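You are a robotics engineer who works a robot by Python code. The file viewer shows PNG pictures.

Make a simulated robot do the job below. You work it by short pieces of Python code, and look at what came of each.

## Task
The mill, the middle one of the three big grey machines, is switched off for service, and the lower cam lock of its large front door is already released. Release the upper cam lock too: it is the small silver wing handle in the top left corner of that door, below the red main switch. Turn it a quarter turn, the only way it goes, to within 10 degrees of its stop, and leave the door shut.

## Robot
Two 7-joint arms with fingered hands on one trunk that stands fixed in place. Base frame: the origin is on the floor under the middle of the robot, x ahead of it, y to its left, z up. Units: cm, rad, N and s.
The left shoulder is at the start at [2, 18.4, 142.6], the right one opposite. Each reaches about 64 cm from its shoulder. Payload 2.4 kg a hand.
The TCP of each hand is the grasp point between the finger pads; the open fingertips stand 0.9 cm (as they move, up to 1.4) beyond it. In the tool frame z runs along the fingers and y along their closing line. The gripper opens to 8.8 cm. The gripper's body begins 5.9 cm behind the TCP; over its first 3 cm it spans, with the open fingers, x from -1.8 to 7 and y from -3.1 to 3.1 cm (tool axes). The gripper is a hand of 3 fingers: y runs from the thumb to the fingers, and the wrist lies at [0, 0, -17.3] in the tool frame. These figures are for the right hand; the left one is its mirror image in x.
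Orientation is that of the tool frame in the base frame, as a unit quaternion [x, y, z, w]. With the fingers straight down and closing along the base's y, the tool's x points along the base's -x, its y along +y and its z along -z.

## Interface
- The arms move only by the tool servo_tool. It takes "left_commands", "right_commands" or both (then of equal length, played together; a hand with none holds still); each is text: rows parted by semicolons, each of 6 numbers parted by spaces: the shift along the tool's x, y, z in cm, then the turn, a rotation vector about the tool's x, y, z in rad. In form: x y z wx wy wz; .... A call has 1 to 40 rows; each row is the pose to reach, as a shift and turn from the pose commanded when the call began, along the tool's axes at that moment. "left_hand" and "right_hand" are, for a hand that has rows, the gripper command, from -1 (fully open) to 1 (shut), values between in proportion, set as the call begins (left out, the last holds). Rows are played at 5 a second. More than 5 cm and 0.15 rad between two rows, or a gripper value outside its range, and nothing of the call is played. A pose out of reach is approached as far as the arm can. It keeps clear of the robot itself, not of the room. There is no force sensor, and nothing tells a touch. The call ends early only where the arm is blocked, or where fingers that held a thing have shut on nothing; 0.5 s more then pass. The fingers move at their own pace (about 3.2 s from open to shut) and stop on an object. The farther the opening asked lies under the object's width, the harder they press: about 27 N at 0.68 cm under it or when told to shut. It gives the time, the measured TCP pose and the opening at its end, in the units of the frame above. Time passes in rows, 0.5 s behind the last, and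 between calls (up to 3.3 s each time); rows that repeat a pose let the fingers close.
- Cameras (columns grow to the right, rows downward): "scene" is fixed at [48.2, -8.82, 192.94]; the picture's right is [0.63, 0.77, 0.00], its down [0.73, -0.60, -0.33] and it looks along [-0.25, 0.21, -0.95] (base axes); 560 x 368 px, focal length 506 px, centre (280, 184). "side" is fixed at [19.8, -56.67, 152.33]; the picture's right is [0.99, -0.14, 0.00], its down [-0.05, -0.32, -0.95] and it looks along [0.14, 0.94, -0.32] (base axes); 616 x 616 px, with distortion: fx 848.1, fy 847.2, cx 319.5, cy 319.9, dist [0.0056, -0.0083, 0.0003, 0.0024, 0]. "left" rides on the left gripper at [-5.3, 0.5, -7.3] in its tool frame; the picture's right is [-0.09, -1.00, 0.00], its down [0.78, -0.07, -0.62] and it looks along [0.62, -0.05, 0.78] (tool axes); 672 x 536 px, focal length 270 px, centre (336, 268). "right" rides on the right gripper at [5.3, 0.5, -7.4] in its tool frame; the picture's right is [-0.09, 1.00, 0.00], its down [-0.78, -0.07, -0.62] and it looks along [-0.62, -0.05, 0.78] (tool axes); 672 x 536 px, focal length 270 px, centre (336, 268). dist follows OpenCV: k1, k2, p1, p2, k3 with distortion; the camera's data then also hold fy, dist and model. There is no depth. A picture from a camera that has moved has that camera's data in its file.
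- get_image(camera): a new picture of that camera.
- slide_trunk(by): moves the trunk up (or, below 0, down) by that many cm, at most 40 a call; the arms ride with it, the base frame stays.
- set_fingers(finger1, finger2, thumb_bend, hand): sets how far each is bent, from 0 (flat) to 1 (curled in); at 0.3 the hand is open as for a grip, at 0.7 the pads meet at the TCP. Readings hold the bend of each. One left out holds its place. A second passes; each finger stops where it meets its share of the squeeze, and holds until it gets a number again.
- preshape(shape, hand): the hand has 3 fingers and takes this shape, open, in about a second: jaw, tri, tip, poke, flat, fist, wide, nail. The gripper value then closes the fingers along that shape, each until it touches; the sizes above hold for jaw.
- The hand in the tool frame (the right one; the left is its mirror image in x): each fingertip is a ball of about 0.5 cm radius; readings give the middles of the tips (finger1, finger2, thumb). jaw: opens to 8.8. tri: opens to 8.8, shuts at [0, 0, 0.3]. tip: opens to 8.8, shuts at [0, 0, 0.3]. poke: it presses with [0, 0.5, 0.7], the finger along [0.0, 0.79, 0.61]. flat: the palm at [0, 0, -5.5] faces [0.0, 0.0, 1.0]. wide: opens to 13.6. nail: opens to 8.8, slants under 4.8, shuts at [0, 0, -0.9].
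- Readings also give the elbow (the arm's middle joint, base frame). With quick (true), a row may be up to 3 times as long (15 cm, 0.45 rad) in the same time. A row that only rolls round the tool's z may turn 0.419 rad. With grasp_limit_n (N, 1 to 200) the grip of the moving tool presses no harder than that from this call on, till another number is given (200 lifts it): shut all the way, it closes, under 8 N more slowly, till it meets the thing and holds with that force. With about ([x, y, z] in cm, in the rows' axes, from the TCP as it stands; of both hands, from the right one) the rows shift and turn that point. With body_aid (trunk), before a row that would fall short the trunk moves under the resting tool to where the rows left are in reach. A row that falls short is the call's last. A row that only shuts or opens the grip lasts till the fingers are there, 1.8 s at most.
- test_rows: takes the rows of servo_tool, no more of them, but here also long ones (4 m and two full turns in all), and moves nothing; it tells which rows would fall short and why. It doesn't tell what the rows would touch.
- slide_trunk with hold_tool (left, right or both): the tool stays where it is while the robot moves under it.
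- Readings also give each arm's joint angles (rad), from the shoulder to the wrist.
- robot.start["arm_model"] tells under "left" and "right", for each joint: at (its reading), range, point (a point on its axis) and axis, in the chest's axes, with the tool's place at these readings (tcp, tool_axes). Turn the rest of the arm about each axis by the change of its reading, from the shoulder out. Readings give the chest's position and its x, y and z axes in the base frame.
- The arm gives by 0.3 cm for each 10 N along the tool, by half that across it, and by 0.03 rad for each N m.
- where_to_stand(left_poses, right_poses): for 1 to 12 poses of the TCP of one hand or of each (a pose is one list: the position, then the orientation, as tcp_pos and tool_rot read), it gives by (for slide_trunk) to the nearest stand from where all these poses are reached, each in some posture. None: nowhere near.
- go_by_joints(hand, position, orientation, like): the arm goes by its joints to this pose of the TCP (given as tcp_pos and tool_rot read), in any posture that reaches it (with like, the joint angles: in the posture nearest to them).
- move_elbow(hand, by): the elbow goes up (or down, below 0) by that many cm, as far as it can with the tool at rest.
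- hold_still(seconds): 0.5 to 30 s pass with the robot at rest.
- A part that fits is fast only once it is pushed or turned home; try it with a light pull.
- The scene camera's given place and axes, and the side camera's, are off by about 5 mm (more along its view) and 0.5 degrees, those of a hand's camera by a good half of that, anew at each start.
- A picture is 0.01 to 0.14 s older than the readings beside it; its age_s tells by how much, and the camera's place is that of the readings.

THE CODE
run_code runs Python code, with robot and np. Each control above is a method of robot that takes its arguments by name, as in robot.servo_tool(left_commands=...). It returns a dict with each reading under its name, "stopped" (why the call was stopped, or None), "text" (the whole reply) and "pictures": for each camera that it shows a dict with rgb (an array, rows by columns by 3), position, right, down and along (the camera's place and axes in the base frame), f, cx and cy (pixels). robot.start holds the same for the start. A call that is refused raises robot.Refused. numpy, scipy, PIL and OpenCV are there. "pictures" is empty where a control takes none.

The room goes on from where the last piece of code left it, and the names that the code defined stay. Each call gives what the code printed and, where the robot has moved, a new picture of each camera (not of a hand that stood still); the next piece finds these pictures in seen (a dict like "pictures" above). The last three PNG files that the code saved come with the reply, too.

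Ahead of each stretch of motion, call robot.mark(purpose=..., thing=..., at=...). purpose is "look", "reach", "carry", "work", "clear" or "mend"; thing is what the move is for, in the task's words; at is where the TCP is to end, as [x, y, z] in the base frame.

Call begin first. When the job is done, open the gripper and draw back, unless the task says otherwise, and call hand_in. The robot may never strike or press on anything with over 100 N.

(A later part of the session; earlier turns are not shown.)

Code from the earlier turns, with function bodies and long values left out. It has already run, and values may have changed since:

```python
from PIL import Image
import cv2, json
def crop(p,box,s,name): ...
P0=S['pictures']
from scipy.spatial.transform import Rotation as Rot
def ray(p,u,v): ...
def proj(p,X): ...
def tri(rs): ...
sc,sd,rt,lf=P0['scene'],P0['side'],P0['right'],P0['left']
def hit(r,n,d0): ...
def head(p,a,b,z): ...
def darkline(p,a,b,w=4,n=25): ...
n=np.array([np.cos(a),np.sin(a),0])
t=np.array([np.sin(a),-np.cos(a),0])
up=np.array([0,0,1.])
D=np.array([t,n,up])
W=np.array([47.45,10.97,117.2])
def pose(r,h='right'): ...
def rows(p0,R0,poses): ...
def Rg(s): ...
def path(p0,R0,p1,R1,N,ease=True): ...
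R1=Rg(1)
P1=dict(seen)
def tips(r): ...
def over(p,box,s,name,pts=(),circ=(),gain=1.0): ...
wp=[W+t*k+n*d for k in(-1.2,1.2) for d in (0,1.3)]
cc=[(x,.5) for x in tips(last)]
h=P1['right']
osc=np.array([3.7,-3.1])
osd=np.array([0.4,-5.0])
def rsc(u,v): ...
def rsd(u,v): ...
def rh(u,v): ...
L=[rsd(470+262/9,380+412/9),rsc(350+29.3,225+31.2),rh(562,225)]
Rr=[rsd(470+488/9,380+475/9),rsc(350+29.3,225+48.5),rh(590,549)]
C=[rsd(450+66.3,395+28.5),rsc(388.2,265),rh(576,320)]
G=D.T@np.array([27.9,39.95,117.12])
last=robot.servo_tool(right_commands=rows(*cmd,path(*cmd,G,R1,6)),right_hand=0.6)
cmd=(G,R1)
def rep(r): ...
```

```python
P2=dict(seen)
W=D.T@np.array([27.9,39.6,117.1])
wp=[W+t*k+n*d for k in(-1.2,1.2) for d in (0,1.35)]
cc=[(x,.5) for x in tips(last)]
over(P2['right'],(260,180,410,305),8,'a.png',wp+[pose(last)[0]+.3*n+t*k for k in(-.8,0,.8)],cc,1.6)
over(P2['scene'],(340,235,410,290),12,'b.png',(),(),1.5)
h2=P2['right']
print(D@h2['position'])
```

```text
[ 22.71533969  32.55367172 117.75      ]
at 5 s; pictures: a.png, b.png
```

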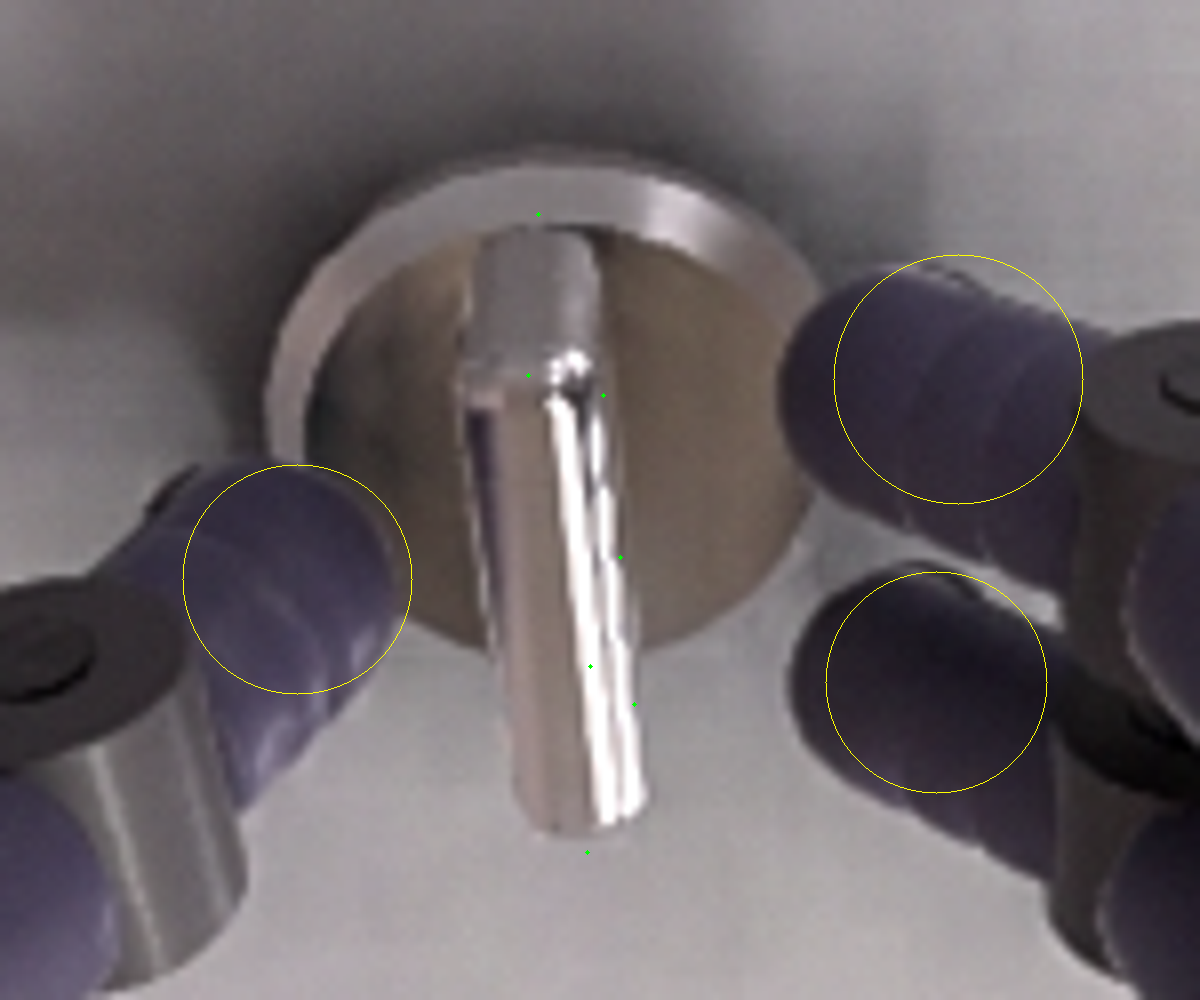

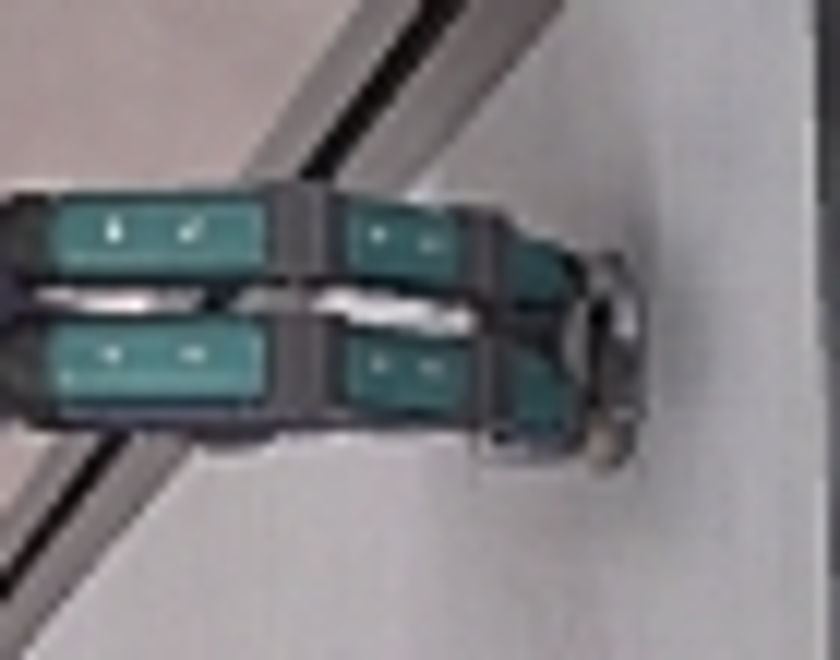

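```python
G=D.T@np.array([27.9,39.95,116.98])
robot.mark(purpose='reach',thing='upper cam lock wing handle',at=G.round(1).tolist())
last=robot.servo_tool(right_commands=rows(*cmd,[(G,R1)]*4),right_hand=1.0)
cmd=(G,R1); rep(last)
P3={'right':robot.get_image(camera='right')['pictures']['right']}; r3=last
def Rz(deg): return R1*Rot.from_rotvec([0,0,np.radians(deg)])
over(P3['right'],(260,180,410,305),6,'a.png',gain=1.6)
if last['right_grip_width']>0.2:
    robot.mark(purpose='work',thing='upper cam lock wing handle',at=G.round(1).tolist())
    last=robot.servo_tool(right_commands=rows(*cmd,[(G,Rz(k)) for k in(-4,-8,-12)]))
    cmd=(G,Rz(-12)); rep(last)
    P4={'right':robot.get_image(camera='right')['pictures']['right']}
    over(P4['right'],(260,180,410,305),6,'b.png',gain=1.6)
```

```text
t 6.9 stop None door [ 28.08  39.98 117.04] rot deg [ 0.08  0.02 -0.03] w 0.28 [0.69, 0.69, 0.72] [[0.89, 0.76, 0.41], [-0.81, 0.74, 0.22], [0.05, -0.43, 0.17]]
t 7.9 stop None door [ 28.1   39.99 117.09] rot deg [ -0.13   0.04 -12.05] w 0.27 [0.69, 0.7, 0.71] [[0.89, 0.76, 0.41], [-0.82, 0.59, 0.26], [0.05, -0.43, 0.17]]
at 8 s; pictures: scene, right, side, a.png, b.png
```

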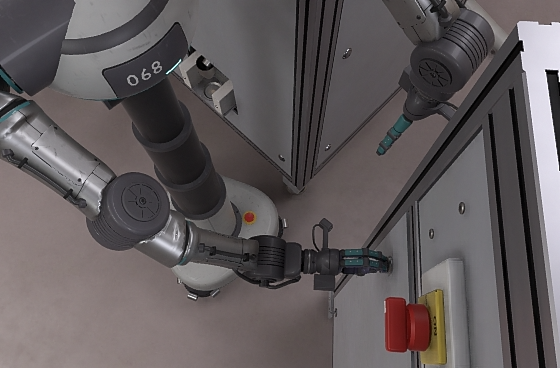

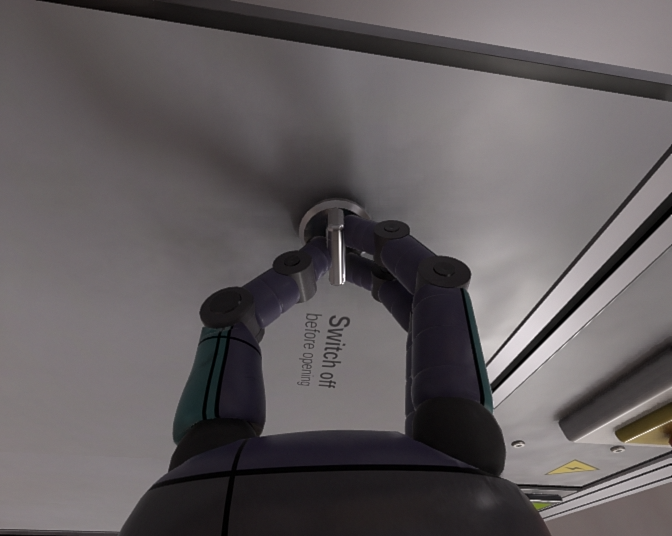

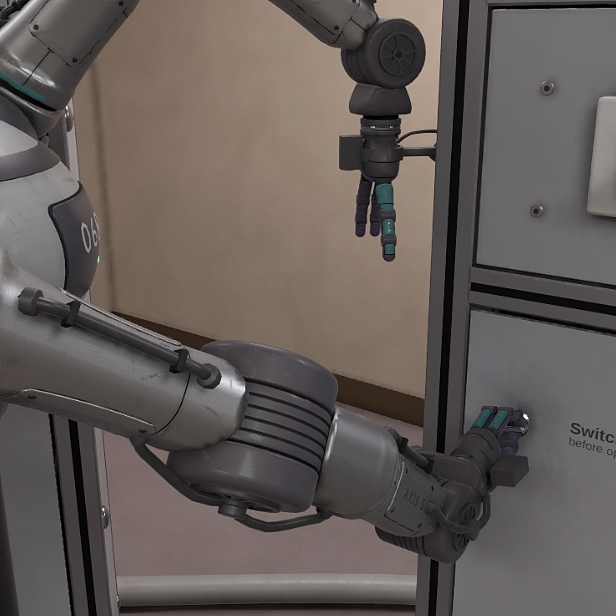

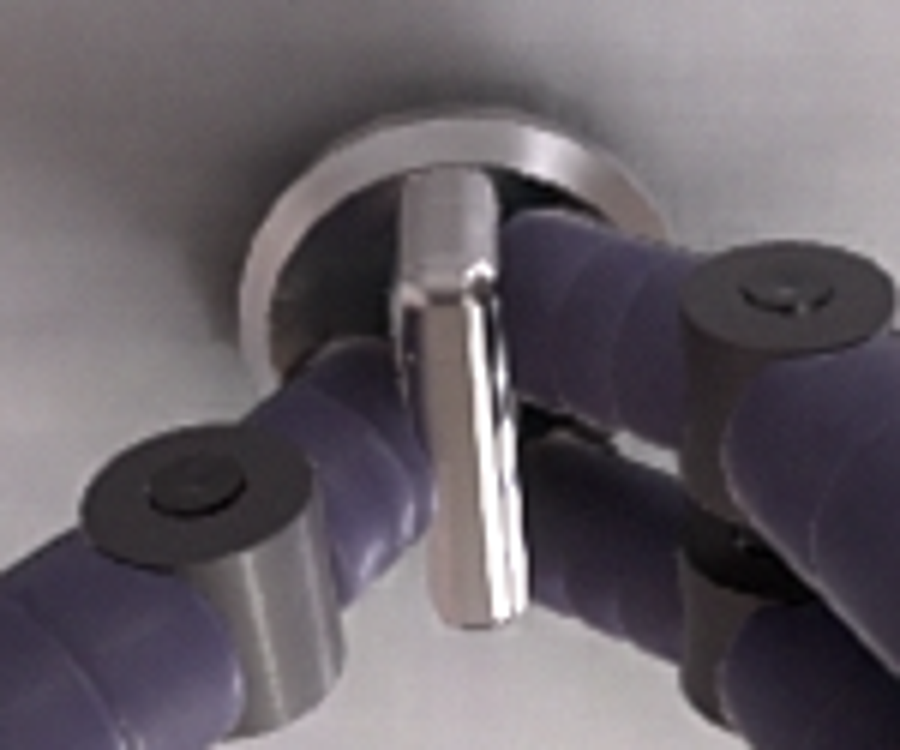

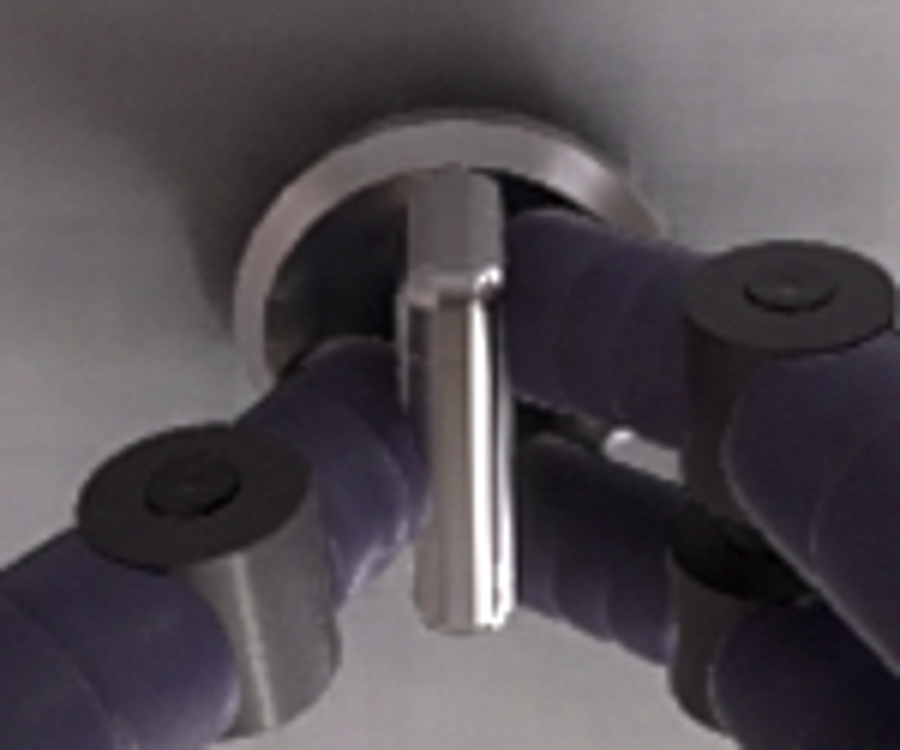

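```python
def wang(p,a,b,nn=39.6):
    A=D@hit(ray(p,*a),n,nn);B=D@hit(ray(p,*b),n,nn);d=B-A
    return np.degrees(np.arctan2(d[2],d[0])).round(1),((A+B)/2).round(2),np.linalg.norm(d).round(2)
f6=lambda u,v:(260+u/6,180+v/6)
f8=lambda u,v:(260+u/8,180+v/8)
print('before',wang(P2['right'],f8(537,400),f8(581,800)))
print('closed',wang(P3['right'],f6(450,310),f6(478,600)))
print('-12',wang(P4['right'],f6(455,310),f6(465,600)))
```

```text
before (np.float64(-0.6), array([ 27.8 ,  39.6 , 117.11]), np.float64(1.99))
closed (np.float64(-0.2), array([ 27.84,  39.6 , 117.02]), np.float64(1.93))
-12 (np.float64(8.9), array([ 27.93,  39.6 , 116.95]), np.float64(1.96))
at 8 s; pictures: none, as the robot has not moved
```

```python
robot.mark(purpose='work',thing='upper cam lock wing handle',at=G.round(1).tolist())
angs=[-18,-26,-34,-42,-50,-58,-66,-74,-81,-87,-91,-93]
last=robot.servo_tool(right_commands=rows(*cmd,[(G,Rz(k)) for k in angs]))
cmd=(G,Rz(angs[-1])); rep(last)
P5={'right':robot.get_image(camera='right')['pictures']['right']}
over(P5['right'],(260,180,410,305),6,'a.png',gain=1.6)
```

```text
t 10.6 stop None door [ 28.04  40.   117.35] rot deg [-1.400e-01 -9.000e-02 -9.308e+01] w 0.27 [0.69, 0.7, 0.71] [[0.89, 0.76, 0.41], [-0.82, 0.59, 0.26], [-0.02, -0.45, 0.19]]
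at 11 s; pictures: scene, right, side, a.png
```

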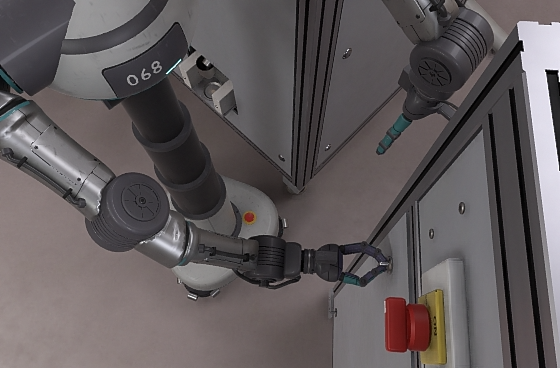

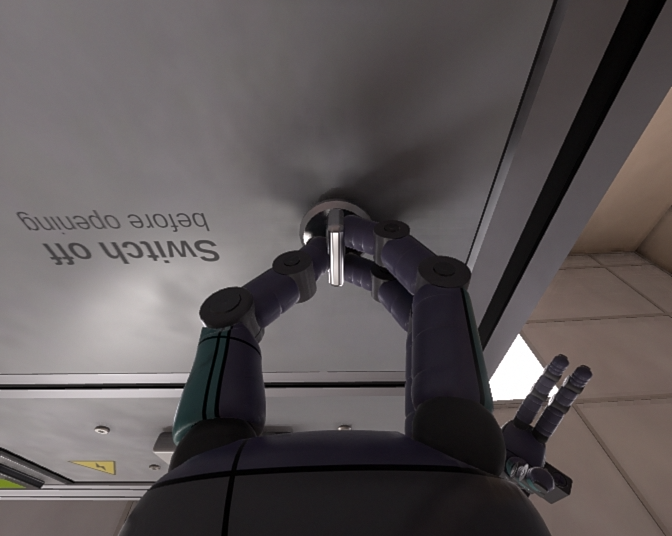

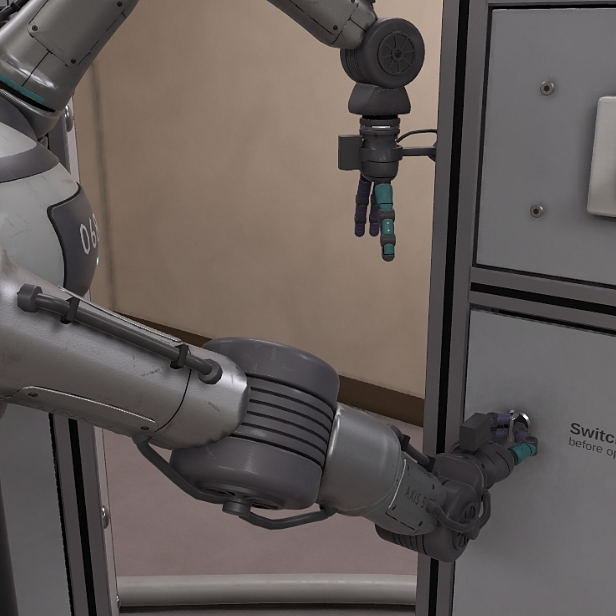

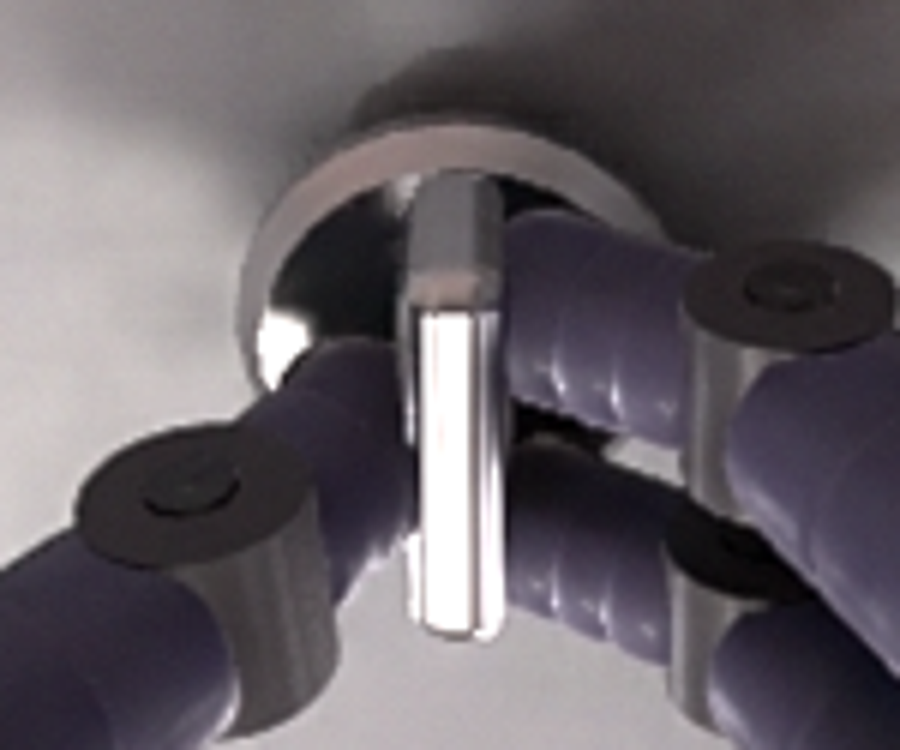

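```python
print('-93',wang(P5['right'],f6(455,315),f6(458,610)))
```

```text
-93 (np.float64(88.6), array([ 27.99,  39.6 , 117.1 ]), np.float64(1.98))
at 11 s; pictures: none, as the robot has not moved
```

```python
B=G-12*n
robot.mark(purpose='clear',thing='upper cam lock wing handle',at=B.round(1).tolist())
last=robot.servo_tool(right_commands=rows(*cmd,[cmd]*3+path(*cmd,B,cmd[1],8)),right_hand=-1.0)
cmd=(B,cmd[1]); rep(last)
P6={k:robot.get_image(camera=k)['pictures'][k] for k in('right','side','scene')}
both=lambda k,box,s,name: Image.fromarray(np.hstack([np.array(Image.fromarray(P[k]['rgb']).crop(box).resize(((box[2]-box[0])*s,(box[3]-box[1])*s),Image.BICUBIC)) for P in (P0,P6)])).save(name)
both('side',(440,280,600,480),4,'a.png');both('scene',(320,190,440,340),5,'b.png')
```

```text
t 15.4 stop None door [ 27.99  27.83 117.07] rot deg [ 1.300e-01  6.000e-02 -9.287e+01] w 8.81 [0.29, 0.3, 0.25] [[0.75, 4.87, 0.44], [-0.83, 4.92, 0.37], [-0.02, -5.02, 0.32]]
at 15 s; pictures: scene, right, side, a.png, b.png
```

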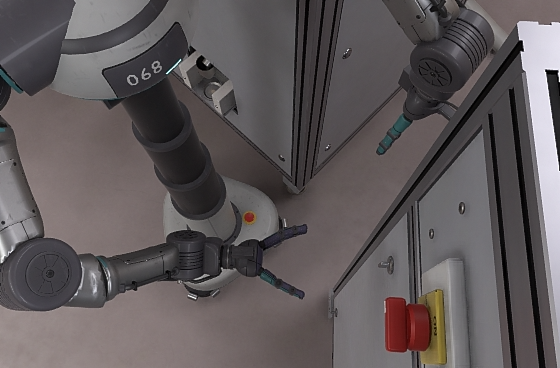

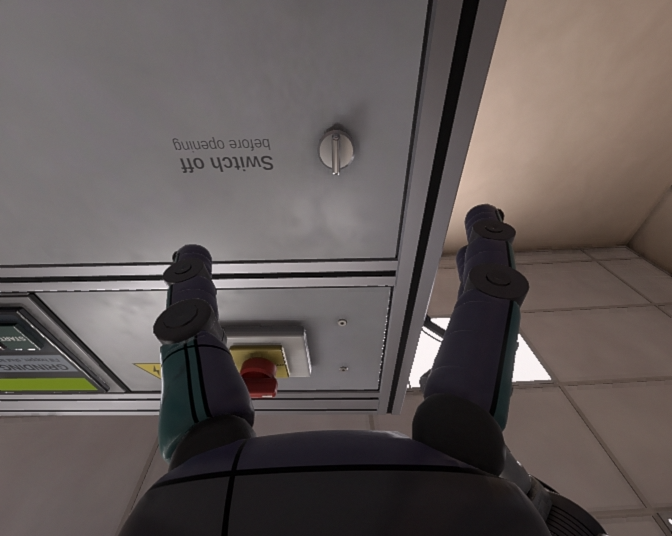

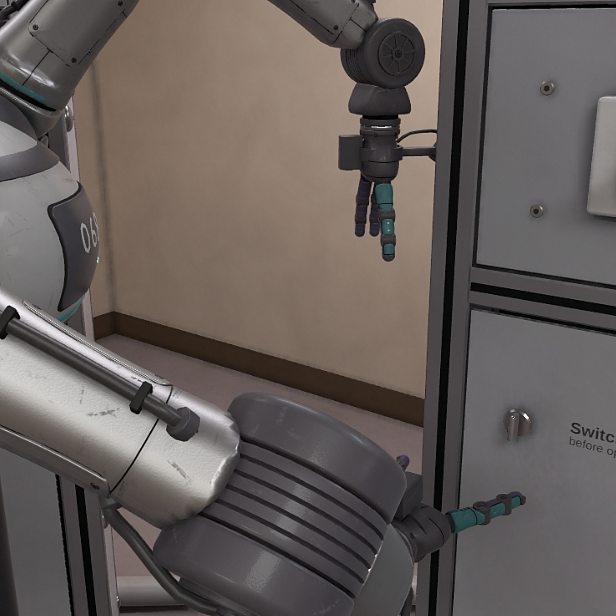

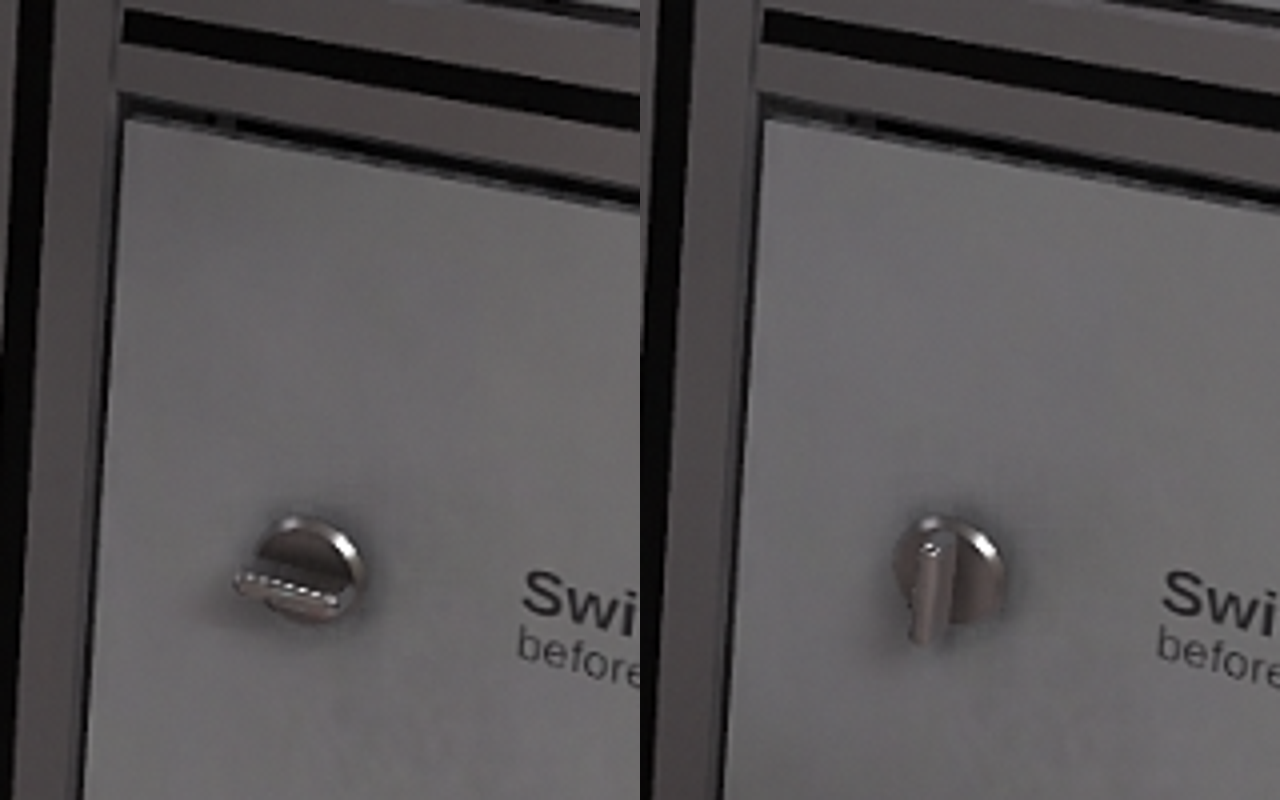

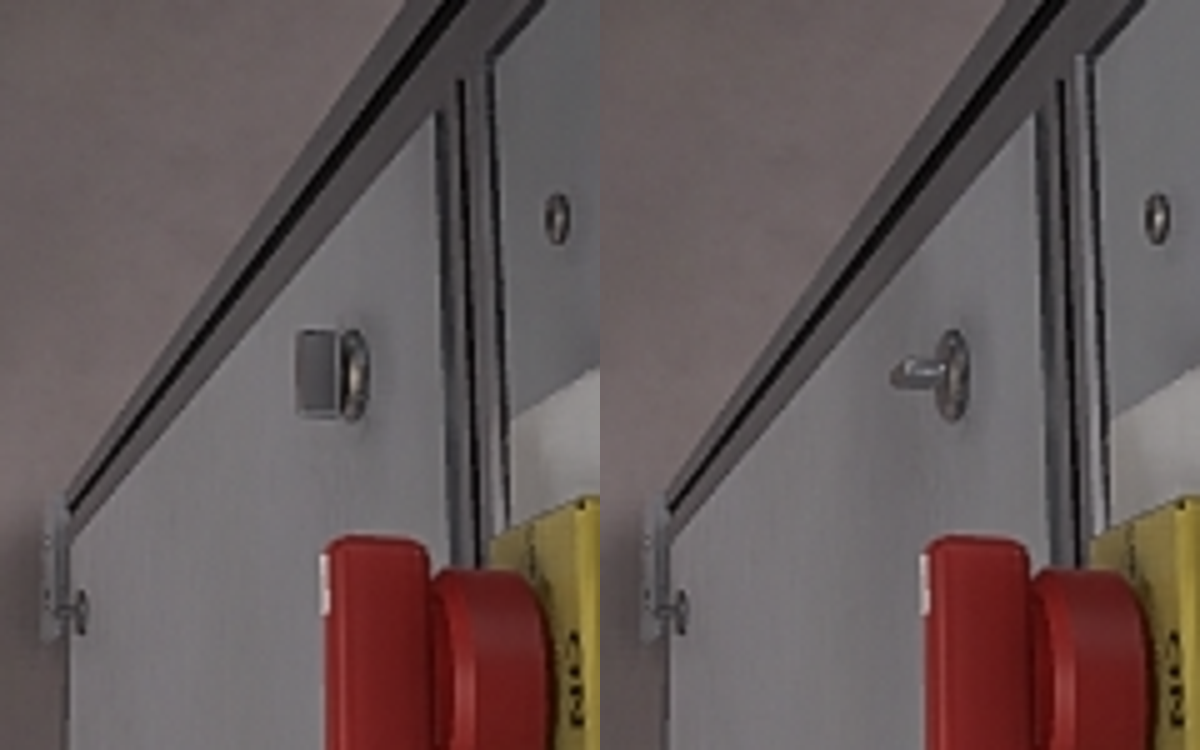

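```python
print('side',wang(P6['side'],(440+(932-640)/4,280+550/4+5),(440+(923-640)/4,280+640/4+5)))
pts=[W+up*k for k in(-3,-2,-1.2,0,1.2,2,3)]
over(P6['right'],(305,115,370,195),12,'a.png',pts,gain=1.4)
print('hand',wang(P6['right'],(336,138),(336.3,174)))
```

```text
side (np.float64(-91.0), array([ 28.07,  39.6 , 117.16]), np.float64(2.3))
hand (np.float64(88.7), array([ 28.  ,  39.6 , 117.09]), np.float64(2.35))
at 15 s; pictures: a.png
```

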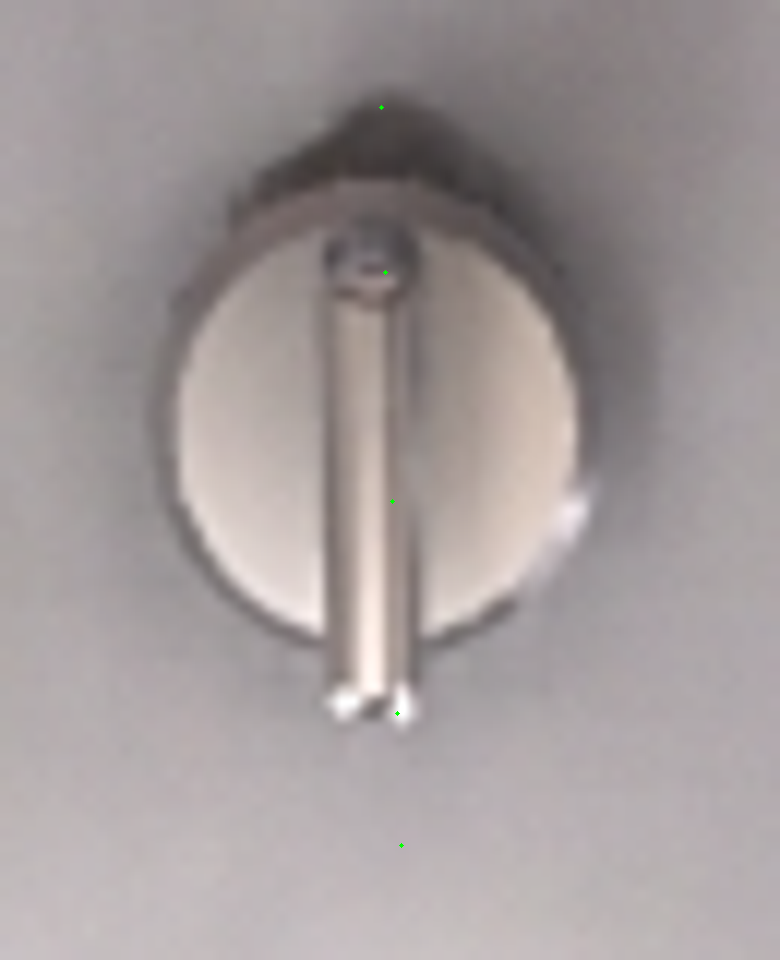

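Request:
hand_in()

```text
Handed in.
```

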